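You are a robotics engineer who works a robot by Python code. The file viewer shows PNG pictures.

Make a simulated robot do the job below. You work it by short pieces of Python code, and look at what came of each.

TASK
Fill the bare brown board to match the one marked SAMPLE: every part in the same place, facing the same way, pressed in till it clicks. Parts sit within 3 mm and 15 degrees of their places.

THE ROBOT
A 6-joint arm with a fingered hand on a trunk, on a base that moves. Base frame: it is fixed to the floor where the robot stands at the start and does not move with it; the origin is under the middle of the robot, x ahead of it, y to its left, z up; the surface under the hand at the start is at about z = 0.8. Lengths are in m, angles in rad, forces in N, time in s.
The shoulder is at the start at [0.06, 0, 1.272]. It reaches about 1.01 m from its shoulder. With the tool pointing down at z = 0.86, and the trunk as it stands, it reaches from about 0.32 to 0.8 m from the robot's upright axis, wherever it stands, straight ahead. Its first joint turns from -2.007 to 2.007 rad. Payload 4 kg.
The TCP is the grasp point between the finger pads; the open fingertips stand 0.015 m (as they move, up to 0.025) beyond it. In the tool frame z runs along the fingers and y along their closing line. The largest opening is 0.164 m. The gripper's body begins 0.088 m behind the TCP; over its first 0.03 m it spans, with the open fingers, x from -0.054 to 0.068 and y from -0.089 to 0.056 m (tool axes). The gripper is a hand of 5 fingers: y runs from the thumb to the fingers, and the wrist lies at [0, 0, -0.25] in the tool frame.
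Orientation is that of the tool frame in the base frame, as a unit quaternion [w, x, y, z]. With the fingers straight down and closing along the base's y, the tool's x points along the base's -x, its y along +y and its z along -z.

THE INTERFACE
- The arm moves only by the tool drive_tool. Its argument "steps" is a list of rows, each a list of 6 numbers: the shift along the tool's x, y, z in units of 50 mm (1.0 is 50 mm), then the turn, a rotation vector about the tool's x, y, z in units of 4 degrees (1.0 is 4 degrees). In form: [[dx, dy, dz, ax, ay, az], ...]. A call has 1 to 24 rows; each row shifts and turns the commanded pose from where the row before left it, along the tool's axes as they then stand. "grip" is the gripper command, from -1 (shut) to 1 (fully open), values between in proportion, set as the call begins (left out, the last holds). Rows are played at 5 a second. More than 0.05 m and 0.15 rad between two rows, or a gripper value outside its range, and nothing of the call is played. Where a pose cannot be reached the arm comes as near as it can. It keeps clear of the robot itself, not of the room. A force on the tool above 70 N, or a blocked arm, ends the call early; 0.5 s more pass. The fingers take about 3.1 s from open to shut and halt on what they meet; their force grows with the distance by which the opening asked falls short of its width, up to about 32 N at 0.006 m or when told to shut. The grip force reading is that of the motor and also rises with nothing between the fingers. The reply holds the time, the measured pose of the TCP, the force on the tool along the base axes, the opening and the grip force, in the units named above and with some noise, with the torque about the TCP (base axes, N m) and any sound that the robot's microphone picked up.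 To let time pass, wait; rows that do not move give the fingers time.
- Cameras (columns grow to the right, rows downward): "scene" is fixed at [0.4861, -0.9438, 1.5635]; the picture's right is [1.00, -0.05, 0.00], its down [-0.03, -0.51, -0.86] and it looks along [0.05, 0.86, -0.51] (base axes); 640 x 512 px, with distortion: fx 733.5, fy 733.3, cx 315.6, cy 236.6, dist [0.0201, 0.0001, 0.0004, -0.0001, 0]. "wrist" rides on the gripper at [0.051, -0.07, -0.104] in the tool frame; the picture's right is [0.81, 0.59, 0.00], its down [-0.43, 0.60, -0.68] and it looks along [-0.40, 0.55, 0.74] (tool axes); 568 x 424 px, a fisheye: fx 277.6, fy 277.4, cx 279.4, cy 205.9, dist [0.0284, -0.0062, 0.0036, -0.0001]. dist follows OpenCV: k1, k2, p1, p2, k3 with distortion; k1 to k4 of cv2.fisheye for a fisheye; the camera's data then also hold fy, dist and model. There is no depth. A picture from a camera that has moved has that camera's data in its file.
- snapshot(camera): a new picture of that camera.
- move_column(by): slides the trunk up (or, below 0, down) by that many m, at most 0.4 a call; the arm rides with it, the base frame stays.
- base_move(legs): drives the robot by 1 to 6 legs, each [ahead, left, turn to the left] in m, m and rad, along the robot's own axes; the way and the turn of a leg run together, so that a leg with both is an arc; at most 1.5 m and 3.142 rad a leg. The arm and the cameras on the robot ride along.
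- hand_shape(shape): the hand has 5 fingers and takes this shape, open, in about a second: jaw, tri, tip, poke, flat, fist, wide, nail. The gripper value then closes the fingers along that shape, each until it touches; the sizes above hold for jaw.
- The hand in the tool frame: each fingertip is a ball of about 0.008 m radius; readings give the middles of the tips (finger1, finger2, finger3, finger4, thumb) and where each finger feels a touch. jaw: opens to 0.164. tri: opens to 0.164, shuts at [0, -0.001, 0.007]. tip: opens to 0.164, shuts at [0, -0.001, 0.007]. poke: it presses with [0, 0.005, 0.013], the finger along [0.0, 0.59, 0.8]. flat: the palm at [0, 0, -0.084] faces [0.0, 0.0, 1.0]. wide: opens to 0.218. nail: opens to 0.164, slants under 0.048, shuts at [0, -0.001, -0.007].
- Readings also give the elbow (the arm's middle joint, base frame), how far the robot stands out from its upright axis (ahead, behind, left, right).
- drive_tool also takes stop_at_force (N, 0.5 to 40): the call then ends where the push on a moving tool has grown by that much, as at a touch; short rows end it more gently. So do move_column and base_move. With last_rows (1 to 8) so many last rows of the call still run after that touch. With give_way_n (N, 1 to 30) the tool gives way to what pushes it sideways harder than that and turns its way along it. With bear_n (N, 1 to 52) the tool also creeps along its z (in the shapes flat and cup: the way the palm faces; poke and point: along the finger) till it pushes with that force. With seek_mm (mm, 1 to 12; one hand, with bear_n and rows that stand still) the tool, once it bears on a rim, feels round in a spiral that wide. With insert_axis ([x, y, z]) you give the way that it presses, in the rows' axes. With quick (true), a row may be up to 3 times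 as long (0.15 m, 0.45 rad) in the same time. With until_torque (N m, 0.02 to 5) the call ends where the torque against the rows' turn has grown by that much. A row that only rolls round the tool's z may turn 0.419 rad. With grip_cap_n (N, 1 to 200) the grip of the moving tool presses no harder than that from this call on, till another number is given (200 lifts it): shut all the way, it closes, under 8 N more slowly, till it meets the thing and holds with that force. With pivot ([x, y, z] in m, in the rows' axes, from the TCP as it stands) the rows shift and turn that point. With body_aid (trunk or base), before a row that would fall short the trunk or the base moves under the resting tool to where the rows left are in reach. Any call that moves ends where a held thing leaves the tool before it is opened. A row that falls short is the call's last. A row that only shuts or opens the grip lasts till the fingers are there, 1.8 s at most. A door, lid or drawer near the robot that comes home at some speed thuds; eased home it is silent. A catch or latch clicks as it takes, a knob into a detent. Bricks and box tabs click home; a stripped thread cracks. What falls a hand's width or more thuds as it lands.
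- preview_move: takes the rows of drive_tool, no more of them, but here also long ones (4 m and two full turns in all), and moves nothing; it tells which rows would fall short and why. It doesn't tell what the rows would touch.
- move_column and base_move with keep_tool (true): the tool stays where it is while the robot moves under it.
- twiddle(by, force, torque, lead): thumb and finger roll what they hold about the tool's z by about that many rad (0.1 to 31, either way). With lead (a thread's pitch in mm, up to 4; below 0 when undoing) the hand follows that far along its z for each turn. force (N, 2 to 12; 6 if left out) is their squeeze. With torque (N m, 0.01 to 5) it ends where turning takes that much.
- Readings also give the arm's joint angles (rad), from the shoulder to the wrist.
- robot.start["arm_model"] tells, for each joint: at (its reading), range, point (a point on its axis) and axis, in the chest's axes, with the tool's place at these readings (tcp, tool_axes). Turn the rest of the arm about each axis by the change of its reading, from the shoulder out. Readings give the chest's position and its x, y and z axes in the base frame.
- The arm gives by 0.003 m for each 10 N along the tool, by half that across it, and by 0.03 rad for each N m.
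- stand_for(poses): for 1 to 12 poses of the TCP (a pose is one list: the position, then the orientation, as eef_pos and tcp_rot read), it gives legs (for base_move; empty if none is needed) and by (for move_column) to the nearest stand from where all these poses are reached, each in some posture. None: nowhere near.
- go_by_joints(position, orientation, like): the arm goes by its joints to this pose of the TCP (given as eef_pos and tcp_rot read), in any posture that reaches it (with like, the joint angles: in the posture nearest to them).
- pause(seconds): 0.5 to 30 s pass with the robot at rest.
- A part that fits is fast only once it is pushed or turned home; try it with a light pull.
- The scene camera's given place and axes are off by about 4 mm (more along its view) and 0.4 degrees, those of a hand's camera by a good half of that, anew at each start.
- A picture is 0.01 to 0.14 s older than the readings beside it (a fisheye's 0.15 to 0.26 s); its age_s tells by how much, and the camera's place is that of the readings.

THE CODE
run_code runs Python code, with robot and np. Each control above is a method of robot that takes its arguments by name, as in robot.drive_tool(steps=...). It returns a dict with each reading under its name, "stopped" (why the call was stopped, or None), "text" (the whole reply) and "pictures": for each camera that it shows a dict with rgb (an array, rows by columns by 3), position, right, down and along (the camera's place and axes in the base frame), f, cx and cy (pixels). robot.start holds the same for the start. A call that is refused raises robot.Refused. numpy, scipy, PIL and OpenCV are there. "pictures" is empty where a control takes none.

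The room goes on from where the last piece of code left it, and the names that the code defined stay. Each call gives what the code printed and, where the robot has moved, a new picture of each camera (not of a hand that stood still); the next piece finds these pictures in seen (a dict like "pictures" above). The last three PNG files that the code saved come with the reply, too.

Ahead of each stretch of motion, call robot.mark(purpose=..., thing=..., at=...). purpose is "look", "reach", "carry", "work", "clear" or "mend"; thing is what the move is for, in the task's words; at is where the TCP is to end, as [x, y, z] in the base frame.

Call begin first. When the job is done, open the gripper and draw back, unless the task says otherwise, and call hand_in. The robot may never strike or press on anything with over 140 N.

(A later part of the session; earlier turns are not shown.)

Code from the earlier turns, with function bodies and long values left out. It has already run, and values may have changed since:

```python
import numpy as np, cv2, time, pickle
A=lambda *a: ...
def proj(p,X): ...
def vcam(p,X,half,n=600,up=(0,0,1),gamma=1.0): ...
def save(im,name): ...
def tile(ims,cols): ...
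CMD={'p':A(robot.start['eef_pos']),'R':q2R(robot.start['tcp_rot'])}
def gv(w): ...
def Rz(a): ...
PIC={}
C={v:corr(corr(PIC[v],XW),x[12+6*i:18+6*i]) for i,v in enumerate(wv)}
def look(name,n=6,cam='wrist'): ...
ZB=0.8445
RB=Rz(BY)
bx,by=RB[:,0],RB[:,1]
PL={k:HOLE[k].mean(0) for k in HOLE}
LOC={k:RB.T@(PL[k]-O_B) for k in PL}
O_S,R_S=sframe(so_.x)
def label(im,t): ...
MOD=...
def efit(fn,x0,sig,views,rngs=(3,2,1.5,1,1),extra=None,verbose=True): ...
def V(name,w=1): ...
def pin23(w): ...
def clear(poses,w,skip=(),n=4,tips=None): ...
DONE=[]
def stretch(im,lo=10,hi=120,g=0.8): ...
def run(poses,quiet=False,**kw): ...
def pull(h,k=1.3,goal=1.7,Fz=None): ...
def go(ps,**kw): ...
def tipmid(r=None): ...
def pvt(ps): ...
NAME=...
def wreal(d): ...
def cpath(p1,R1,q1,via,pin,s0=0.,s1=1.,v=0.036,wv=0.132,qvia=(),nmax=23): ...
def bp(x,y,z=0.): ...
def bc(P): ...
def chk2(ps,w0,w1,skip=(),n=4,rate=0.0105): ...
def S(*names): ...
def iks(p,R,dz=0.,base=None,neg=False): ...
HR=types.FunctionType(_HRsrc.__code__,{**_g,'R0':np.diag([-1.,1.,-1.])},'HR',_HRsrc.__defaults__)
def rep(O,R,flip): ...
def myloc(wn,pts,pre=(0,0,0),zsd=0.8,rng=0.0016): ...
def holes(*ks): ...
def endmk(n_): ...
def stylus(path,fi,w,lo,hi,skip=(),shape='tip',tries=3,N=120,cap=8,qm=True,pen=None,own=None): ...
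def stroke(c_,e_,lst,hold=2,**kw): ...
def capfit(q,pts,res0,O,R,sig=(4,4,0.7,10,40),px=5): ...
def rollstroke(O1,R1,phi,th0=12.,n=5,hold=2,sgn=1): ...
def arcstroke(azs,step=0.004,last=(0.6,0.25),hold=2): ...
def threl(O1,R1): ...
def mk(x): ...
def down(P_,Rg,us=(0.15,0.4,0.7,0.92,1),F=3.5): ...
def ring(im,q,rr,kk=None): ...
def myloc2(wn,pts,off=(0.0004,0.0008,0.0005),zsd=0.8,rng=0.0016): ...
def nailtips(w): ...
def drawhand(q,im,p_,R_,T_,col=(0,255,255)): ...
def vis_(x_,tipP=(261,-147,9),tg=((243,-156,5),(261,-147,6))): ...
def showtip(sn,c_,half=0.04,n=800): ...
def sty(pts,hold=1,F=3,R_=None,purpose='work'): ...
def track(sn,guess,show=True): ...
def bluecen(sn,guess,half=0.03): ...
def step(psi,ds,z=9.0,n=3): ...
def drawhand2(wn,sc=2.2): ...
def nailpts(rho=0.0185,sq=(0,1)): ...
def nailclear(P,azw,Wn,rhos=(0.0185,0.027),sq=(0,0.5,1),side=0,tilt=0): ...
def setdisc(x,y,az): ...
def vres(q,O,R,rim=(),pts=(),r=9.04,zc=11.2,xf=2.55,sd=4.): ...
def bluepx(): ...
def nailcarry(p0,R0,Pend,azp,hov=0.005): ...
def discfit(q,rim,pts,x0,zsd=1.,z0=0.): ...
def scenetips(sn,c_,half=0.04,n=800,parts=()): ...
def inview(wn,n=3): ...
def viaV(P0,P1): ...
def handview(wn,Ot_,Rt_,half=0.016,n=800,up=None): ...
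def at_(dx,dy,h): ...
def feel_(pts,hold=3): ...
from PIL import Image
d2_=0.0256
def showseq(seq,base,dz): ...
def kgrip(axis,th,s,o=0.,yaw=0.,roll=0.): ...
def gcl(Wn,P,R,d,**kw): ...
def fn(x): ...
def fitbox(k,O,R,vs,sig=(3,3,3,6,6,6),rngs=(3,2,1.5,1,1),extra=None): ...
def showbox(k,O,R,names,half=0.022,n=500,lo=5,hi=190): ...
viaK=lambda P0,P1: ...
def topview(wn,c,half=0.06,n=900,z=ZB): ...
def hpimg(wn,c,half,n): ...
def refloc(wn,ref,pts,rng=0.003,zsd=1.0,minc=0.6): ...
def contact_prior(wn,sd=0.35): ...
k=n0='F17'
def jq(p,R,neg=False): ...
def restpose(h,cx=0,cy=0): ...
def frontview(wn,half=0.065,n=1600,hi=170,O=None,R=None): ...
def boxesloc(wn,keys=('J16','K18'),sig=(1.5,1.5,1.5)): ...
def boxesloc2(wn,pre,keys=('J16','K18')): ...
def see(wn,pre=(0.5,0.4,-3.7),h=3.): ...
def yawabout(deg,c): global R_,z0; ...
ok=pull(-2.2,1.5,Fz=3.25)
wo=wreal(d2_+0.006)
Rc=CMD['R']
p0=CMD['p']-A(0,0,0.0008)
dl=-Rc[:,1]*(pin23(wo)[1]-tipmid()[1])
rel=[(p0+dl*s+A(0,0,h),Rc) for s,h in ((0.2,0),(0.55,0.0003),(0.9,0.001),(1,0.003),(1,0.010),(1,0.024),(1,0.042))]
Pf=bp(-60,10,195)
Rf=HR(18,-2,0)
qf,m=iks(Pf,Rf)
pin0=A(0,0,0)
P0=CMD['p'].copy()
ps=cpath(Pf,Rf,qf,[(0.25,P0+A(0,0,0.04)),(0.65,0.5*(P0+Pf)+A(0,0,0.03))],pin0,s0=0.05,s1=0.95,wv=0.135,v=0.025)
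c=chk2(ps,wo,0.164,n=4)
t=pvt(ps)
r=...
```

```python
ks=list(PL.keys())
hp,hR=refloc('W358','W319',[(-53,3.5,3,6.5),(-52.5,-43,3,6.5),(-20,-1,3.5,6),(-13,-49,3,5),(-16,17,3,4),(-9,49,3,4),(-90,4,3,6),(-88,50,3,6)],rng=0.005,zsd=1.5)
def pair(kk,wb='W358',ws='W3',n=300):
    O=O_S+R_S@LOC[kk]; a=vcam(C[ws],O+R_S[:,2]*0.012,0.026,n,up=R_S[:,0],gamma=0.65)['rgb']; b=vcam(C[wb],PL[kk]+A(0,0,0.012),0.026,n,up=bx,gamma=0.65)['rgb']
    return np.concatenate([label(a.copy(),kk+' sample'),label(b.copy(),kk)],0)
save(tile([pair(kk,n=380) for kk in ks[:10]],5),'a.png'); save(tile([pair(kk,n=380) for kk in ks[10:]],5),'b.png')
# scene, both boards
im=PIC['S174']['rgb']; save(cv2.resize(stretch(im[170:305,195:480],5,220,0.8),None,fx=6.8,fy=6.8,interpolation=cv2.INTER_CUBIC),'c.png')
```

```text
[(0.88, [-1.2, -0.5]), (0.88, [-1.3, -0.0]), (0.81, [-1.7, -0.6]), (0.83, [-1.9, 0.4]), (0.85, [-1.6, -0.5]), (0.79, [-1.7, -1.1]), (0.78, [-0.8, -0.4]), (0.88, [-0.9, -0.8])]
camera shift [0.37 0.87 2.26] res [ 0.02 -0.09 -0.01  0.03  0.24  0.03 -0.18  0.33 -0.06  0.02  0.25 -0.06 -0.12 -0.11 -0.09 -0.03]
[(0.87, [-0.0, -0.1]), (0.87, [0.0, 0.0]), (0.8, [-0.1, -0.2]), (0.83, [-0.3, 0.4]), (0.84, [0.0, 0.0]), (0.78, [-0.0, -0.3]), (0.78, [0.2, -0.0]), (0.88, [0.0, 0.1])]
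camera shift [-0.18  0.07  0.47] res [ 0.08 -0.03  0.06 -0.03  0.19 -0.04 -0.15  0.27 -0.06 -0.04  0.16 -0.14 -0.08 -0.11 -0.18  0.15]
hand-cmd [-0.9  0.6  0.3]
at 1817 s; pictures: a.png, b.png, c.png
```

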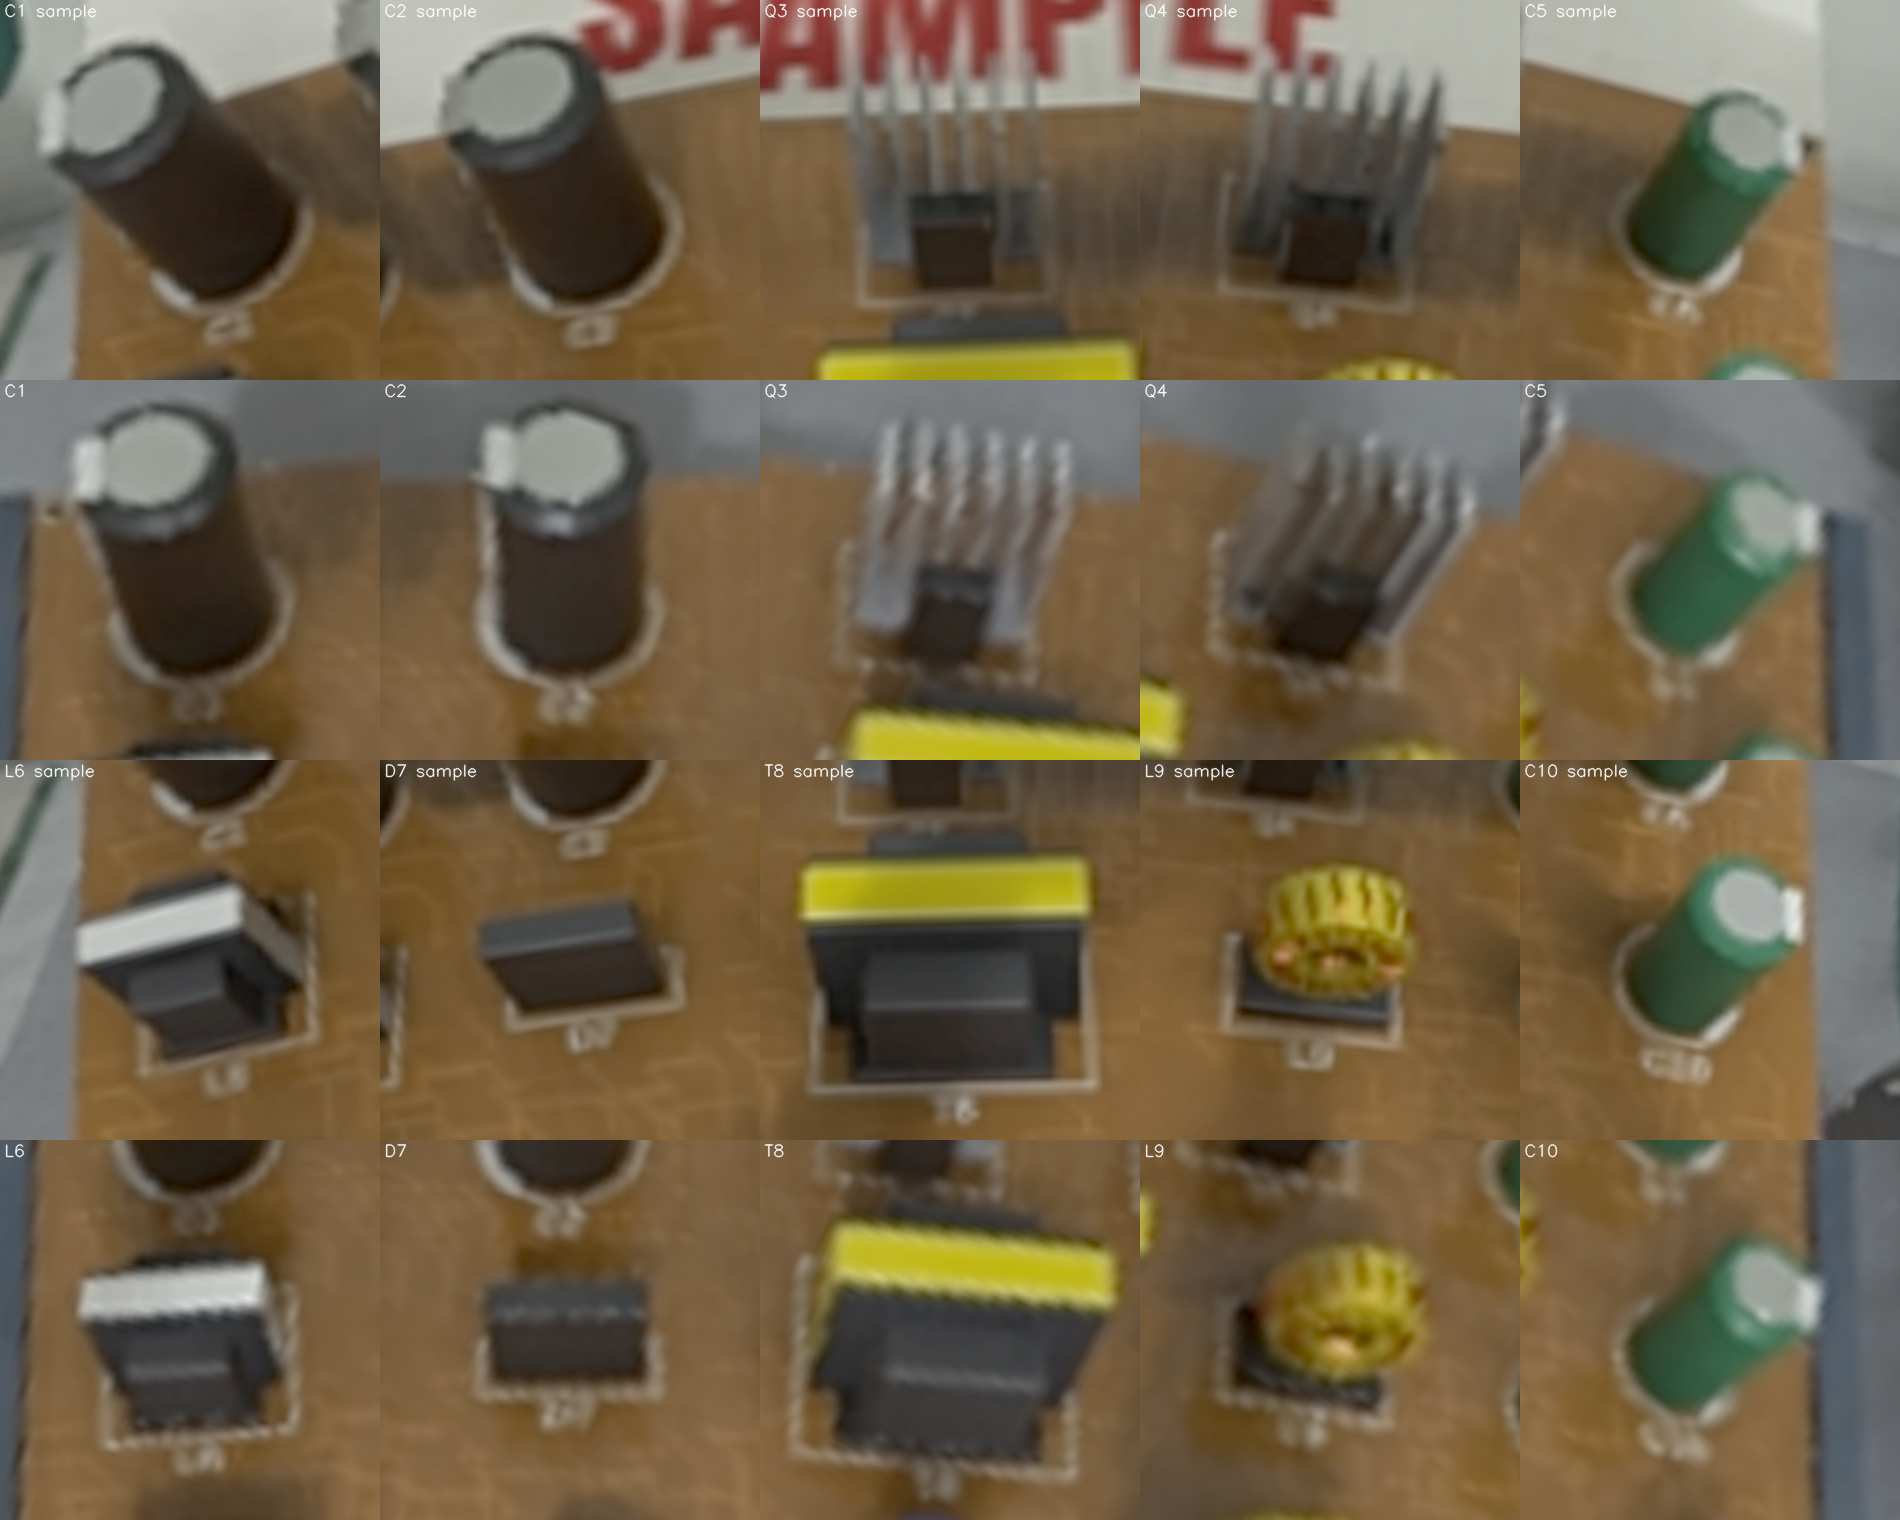

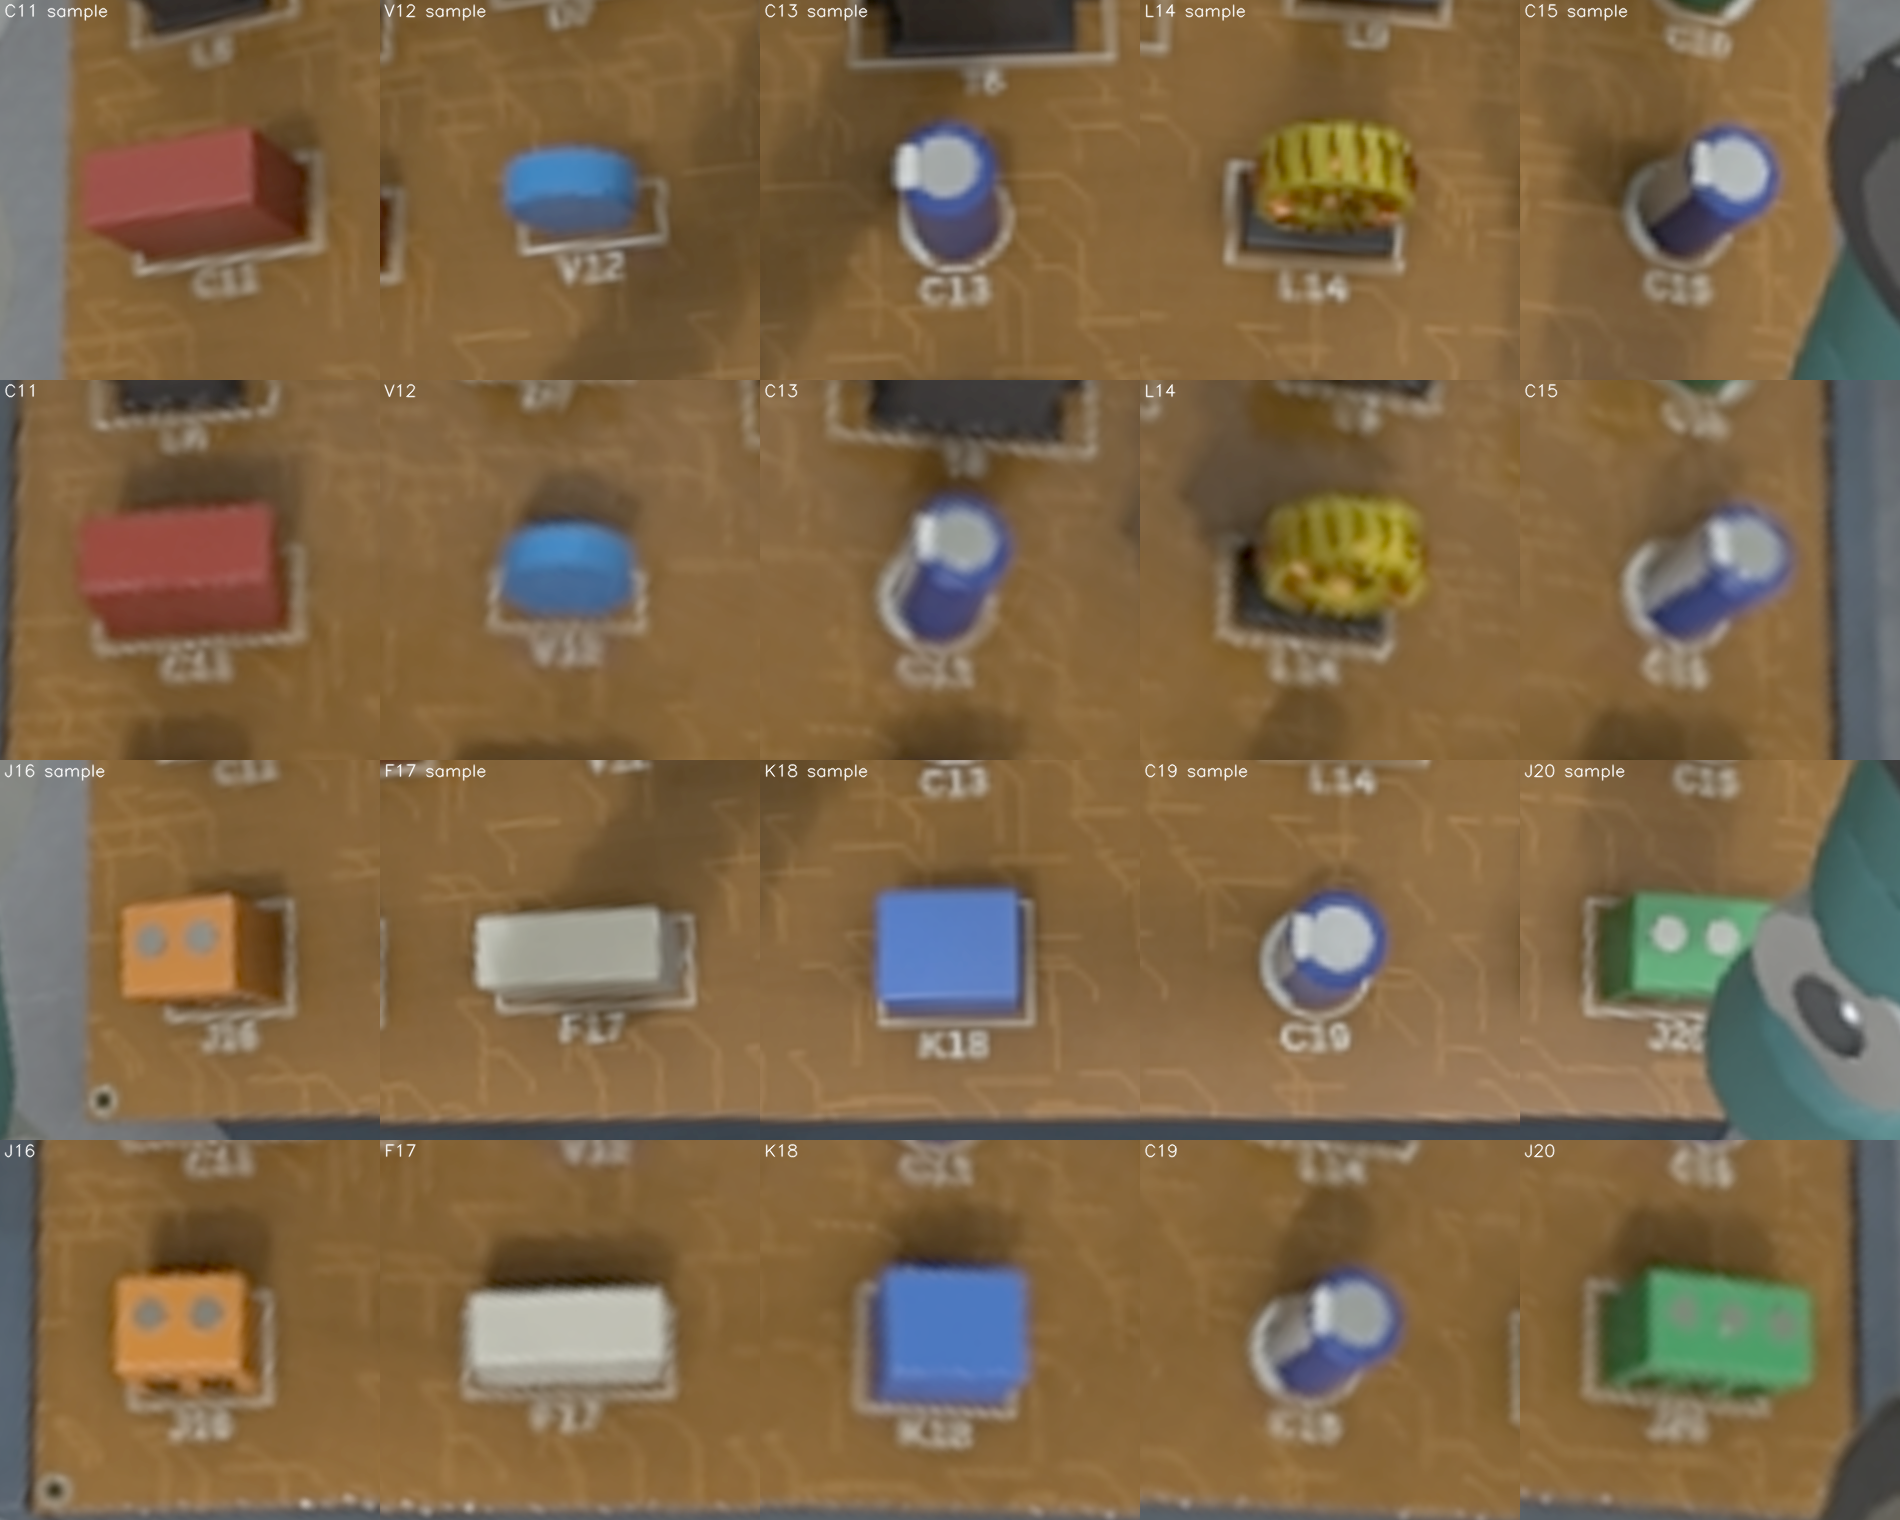

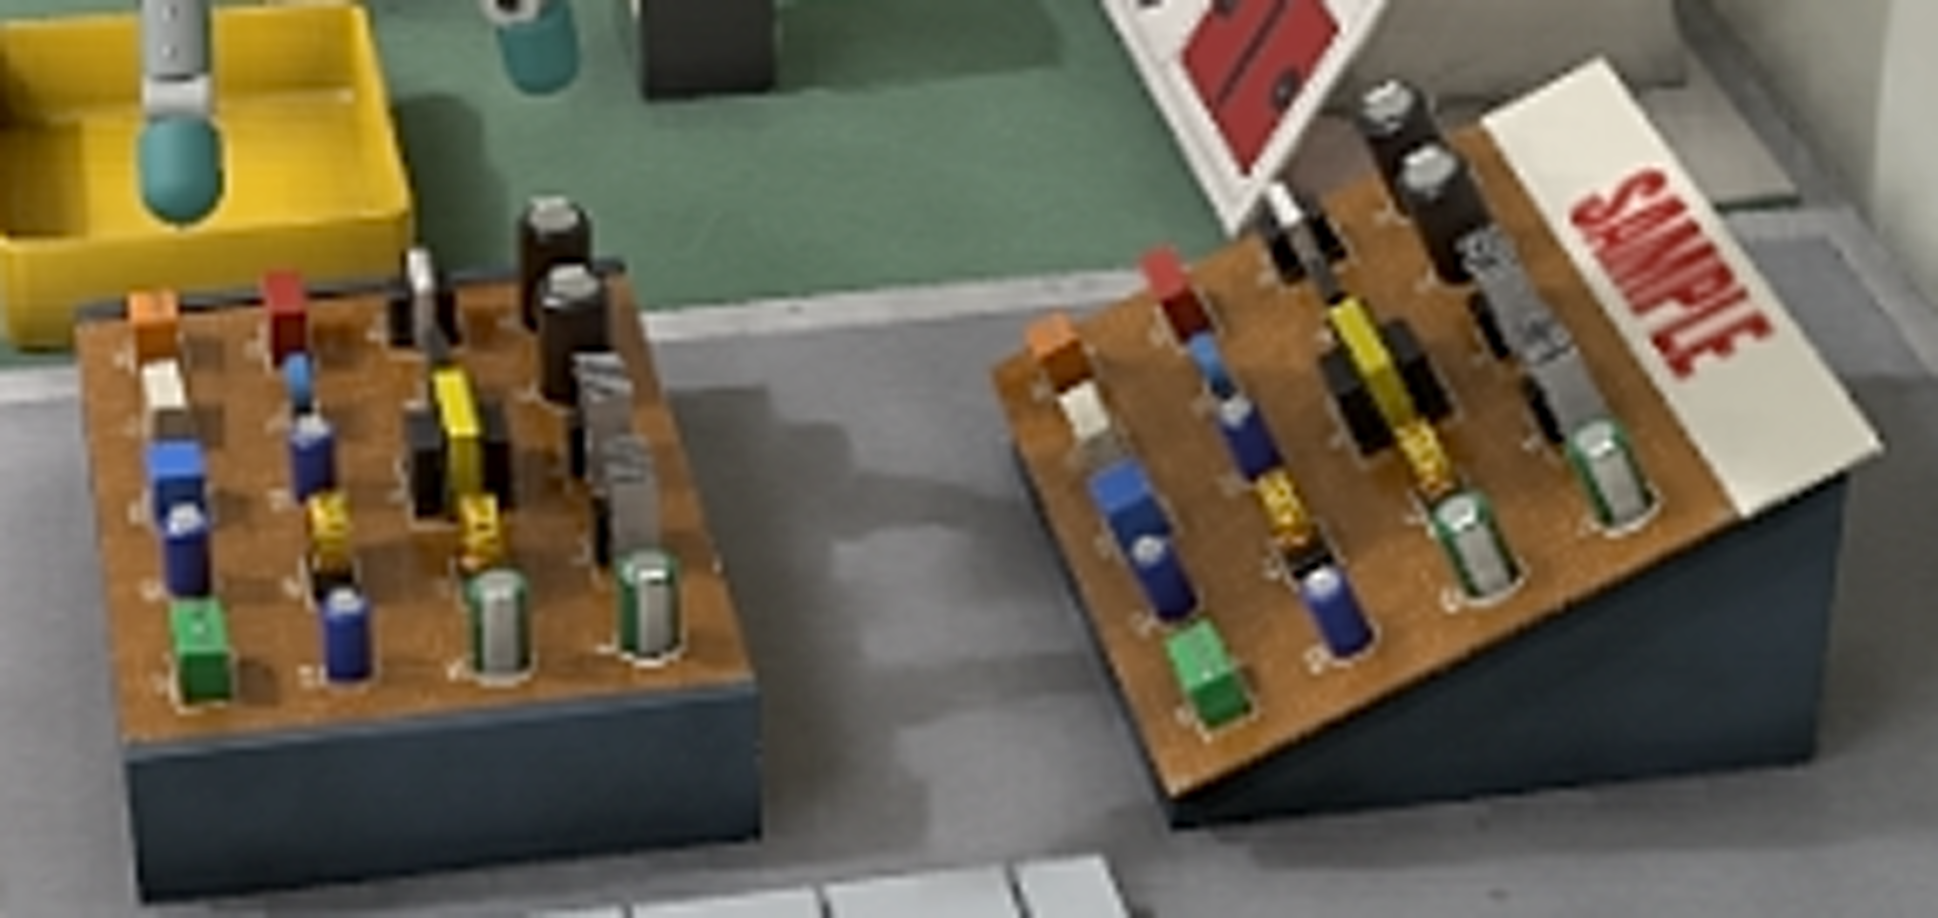

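```python
ims=[]
for kk in ('J16','J20','D7','L6'):
    O=O_S+R_S@LOC[kk]; c_=O+R_S[:,2]*0.008; cand=[]
    for n_ in C:
        if n_[0]!='W' or n_ not in PIC: continue
        v=C[n_]['position']-c_; dd=np.linalg.norm(v); u=proj(C[n_],c_[None])[0]
        if 100<u[0]<450 and 30<u[1]<300 and dd<0.45 and (v/dd)@(-R_S[:,0])>0.45 and (v/dd)@R_S[:,2]>0.2 and (c_-C[n_]['position'])@A(C[n_]['along'])>0: cand.append((dd,n_))
    cand=[n_ for _,n_ in sorted(cand)[:3]]+['W358']; print(kk,cand)
    for n_ in (cand+['W358']*3)[:3]+['W358']: ims.append(label(vcam(C[n_],c_,0.026,380,up=R_S[:,2],gamma=0.65)['rgb'].copy(),kk+' sample '+n_))
    ims.append(label(vcam(C['W358'],PL[kk]+A(0,0,0.008),0.026,380,up=A(0,0,1),gamma=0.65)['rgb'].copy(),kk+' board'))
save(tile(ims,5),'a.png')
for kk in ks:
    gs=MOD[kk]['g']; fl=180 if kk in ('C5','C10') else 0
    def fn(x): return gs,PL[kk]+RB@A(x[:3])/1e3,RB@Rz(fl+x[3])
    try:
        x=efit(fn,np.zeros(4),(2,2,2,5),[V('W358'),V('S174')],rngs=(2,1.5,1,1),verbose=False)
        def fs(x): return gs,O_S+R_S@(LOC[kk]+A(x[:3])/1e3),R_S@Rz(fl+x[3])
        y=efit(fs,np.zeros(4),(2,2,2,5),[V('W3'),V('S174')],rngs=(2,1.5,1,1),verbose=False)
        print(kk,'board',np.round(x,1),'sample',np.round(y,1))
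    except Exception as e: print(kk,'fit failed',e)
```

```text
J16 ['W246', 'W354', 'W347', 'W358']
J20 ['W156', 'W157', 'W155', 'W358']
D7 ['W3', 'W2', 'W358']
L6 ['W83', 'W82', 'W82c', 'W358']
C1 board [0.1 0.1 1.6 2. ] sample [-0.7 -0.3  0.4 -1. ]
C2 board [-0.1  0.   2.   2.1] sample [-0.5  0.2  0.3 -1.6]
Q3 board [-0.4 -0.6  1.3 -5.1] sample [-0.7 -0.4  0.4 -1.7]
Q4 board [ 0.1 -0.1  0.4  0.1] sample [-0.5  0.4  0.1  0.2]
C5 board [ 0.4 -0.6  1.2  0.7] sample [-0.   0.2  0.3 -2.4]
L6 board [ 0.1  0.8 -0.5 -1.7] sample [-0.3  0.5 -0.9  0.1]
D7 board [ 1.5  0.3 -1.8  1.9] sample [-0.7 -0.3  0.9  0.4]
T8 board [-0.1 -0.   0.5 -0.2] sample [-0.2  0.   0.3 -0.5]
L9 board [ 0.5 -0.3  0.6 -5.2] sample [-0.2  0.5  0.9 -1.6]
C10 board [ 0.1 -0.8  0.9 -3.1] sample [-0.1  0.1  0.5 -1.1]
C11 board [-0.1  0.7  0.3 -1.3] sample [-0.3  0.1  0.6 -0.3]
V12 board [-0.3  0.3  0.8  0.4] sample [-0.1  0.   0.7  1.5]
C13 board [-0.1 -0.1  1.5  2.6] sample [-0.2 -0.2  0.3 -0.9]
L14 board [-0.3 -0.2  1.1 -1.9] sample [-0.1  0.7  0.4  0.2]
C15 board [-0.2  0.4  0.5  0.2] sample [-0.1  0.   0.5 -1. ]
J16 board [-0.5  0.6  0.5 -0.4] sample [-0.3 -0.4  0.8  1.1]
F17 board [-0.1  0.3  0.8  1.7] sample [-0.2 -0.5  1.8  0.2]
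K18 board [-0.5  0.1  0.8  1.6] sample [-0.   0.2  1.4  0.1]
C19 board [-0.3 -0.5  1.1  2.4] sample [-0.2  0.1  0.7 -2.2]
J20 board [-0.6 -0.6  1.3  0.2] sample [-0.1  0.   0.4 -0.3]
at 1817 s; pictures: a.png
```

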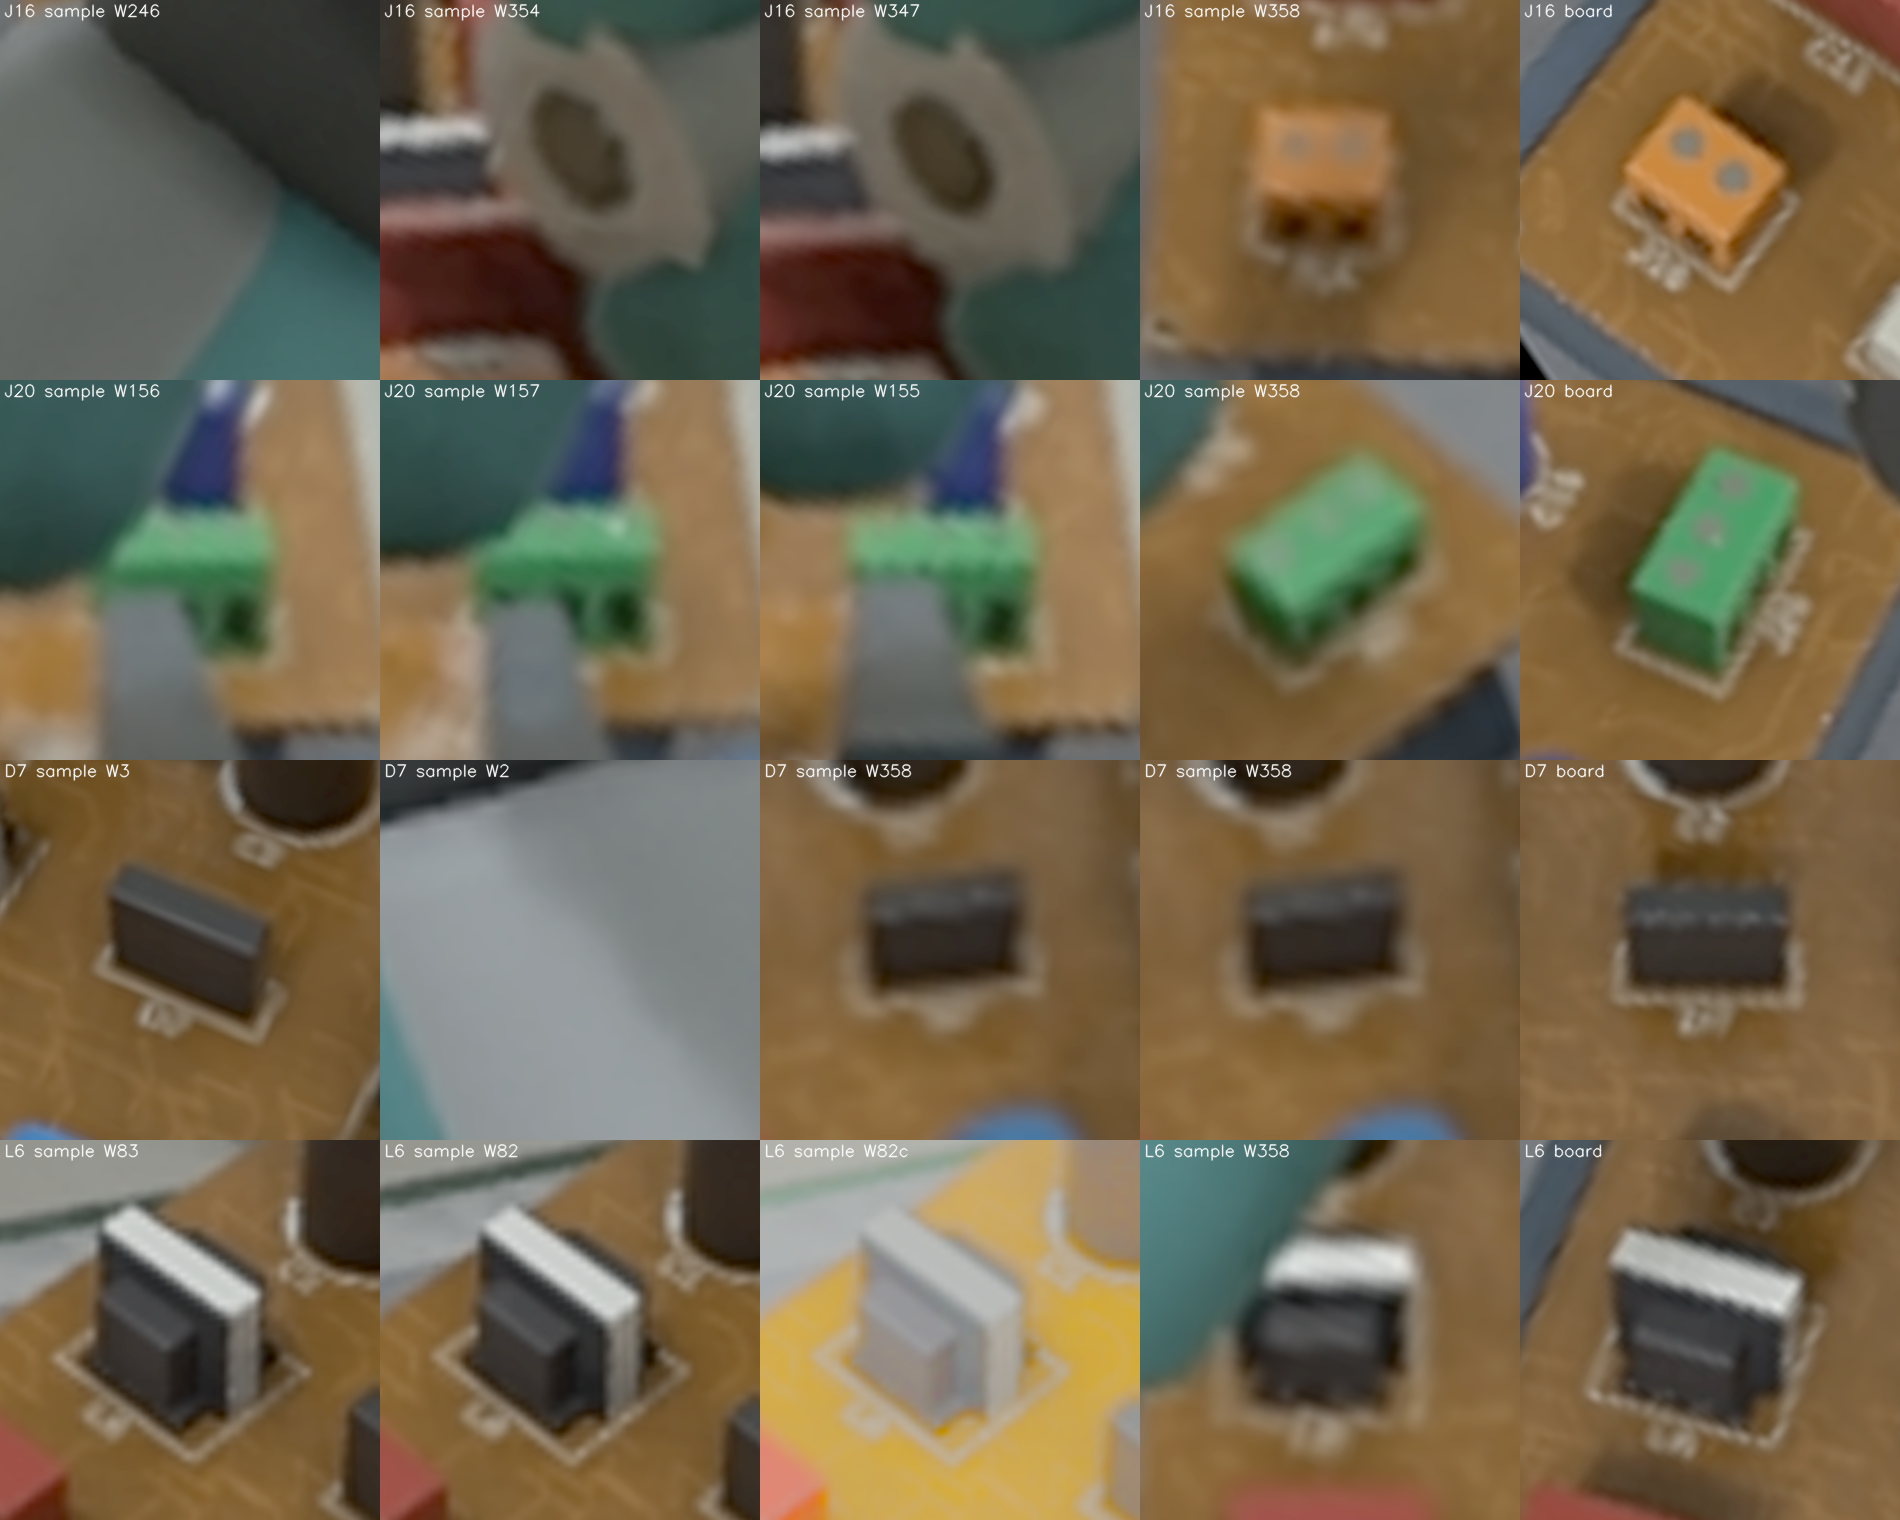

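```python
from PIL import Image
a = robot.snapshot(camera='wrist')
b = robot.snapshot(camera='scene')
wa = a['pictures']['wrist']['rgb']; sb = b['pictures']['scene']['rgb']
Image.fromarray(np.asarray(wa).astype(np.uint8)).resize((568*2,424*2), Image.LANCZOS).save('final_w.png')
Image.fromarray(np.asarray(sb).astype(np.uint8)).resize((640*2,512*2), Image.LANCZOS).save('final_s.png')
print(b['text'][:1200])
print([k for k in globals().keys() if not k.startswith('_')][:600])
```

```text
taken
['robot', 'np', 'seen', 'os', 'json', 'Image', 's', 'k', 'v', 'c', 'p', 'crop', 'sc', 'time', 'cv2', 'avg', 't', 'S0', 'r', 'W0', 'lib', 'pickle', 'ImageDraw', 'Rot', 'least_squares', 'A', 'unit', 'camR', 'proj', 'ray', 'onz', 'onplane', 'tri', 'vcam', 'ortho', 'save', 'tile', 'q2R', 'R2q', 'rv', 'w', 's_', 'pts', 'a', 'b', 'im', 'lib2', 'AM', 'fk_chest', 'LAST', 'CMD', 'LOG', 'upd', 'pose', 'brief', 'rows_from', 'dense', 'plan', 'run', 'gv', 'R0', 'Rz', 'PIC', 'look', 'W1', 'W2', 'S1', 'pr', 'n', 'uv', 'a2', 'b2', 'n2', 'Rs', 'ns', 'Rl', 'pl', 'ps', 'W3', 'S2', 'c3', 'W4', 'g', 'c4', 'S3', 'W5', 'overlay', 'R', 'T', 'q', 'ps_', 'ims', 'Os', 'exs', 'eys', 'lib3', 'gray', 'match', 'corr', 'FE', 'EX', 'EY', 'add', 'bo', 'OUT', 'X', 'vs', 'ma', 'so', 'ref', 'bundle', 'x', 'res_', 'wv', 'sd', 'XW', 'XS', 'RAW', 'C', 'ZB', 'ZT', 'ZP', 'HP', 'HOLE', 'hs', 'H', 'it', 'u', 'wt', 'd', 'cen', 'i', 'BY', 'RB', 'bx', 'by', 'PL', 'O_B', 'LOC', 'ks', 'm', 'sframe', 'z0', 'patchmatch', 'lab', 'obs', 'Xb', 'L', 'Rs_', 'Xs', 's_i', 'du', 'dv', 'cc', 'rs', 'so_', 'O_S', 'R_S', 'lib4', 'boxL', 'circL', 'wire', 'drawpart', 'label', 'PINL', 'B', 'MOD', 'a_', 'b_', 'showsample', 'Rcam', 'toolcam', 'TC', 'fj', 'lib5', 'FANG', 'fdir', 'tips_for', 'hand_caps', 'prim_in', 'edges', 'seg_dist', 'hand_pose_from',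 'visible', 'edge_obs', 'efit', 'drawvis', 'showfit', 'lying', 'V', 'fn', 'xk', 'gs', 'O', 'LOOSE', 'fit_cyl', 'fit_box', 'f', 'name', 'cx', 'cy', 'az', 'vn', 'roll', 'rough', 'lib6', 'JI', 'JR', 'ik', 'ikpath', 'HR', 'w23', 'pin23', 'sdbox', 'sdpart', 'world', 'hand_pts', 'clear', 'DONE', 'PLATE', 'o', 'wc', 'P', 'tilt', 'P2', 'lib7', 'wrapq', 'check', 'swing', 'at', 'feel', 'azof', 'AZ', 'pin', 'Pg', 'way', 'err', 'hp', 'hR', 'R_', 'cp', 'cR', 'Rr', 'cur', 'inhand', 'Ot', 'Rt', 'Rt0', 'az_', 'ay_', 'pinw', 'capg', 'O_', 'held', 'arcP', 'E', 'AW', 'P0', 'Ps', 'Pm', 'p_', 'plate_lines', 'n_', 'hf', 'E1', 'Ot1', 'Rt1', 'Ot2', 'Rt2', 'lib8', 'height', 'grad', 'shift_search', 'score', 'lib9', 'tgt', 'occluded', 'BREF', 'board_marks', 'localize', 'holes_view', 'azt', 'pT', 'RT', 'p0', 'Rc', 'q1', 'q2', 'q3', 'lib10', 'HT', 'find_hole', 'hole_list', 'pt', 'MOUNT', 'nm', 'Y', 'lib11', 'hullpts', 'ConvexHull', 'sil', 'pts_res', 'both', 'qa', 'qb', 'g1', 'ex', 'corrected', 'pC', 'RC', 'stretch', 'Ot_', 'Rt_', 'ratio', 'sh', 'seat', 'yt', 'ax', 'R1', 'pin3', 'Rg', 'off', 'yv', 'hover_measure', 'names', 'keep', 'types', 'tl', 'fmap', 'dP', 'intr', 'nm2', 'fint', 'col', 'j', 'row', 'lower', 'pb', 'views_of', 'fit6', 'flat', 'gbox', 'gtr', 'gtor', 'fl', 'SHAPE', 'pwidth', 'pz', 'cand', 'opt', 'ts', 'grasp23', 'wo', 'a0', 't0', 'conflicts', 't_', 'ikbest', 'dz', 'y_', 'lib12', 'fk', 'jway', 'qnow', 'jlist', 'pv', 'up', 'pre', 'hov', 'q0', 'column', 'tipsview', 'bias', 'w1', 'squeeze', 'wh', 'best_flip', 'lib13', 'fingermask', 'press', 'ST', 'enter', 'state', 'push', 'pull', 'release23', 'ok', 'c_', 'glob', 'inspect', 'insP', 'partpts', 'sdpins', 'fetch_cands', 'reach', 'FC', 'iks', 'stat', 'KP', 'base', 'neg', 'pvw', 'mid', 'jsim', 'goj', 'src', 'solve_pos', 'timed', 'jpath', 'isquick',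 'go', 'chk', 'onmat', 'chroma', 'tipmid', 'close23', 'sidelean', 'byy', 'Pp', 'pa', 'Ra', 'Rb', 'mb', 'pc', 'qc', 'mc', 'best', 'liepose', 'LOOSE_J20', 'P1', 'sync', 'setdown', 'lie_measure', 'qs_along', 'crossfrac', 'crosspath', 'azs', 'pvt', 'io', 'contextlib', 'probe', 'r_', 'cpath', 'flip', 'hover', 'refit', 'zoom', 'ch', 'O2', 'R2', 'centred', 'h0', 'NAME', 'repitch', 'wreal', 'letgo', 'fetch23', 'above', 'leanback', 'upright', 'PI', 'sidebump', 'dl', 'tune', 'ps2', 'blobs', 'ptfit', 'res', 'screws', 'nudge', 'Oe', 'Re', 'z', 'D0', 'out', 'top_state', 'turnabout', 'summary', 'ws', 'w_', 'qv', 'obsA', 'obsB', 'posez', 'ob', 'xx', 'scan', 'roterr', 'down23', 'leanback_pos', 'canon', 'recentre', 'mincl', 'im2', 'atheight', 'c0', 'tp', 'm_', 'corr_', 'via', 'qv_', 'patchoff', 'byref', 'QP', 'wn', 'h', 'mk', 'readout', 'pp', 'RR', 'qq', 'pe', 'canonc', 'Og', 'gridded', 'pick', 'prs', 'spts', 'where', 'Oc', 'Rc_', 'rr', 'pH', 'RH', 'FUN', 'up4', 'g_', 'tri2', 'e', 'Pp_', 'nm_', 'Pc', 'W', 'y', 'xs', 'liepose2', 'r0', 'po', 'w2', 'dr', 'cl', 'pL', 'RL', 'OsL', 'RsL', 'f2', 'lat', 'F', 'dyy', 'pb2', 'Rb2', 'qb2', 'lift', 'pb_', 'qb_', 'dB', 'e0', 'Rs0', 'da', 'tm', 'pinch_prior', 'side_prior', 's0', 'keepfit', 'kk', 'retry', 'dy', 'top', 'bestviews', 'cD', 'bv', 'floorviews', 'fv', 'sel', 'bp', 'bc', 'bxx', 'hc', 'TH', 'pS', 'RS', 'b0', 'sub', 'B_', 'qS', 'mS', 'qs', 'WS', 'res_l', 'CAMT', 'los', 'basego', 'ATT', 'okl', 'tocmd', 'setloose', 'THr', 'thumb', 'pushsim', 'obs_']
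at 1817 s; pictures: final_w.png, final_s.png
```

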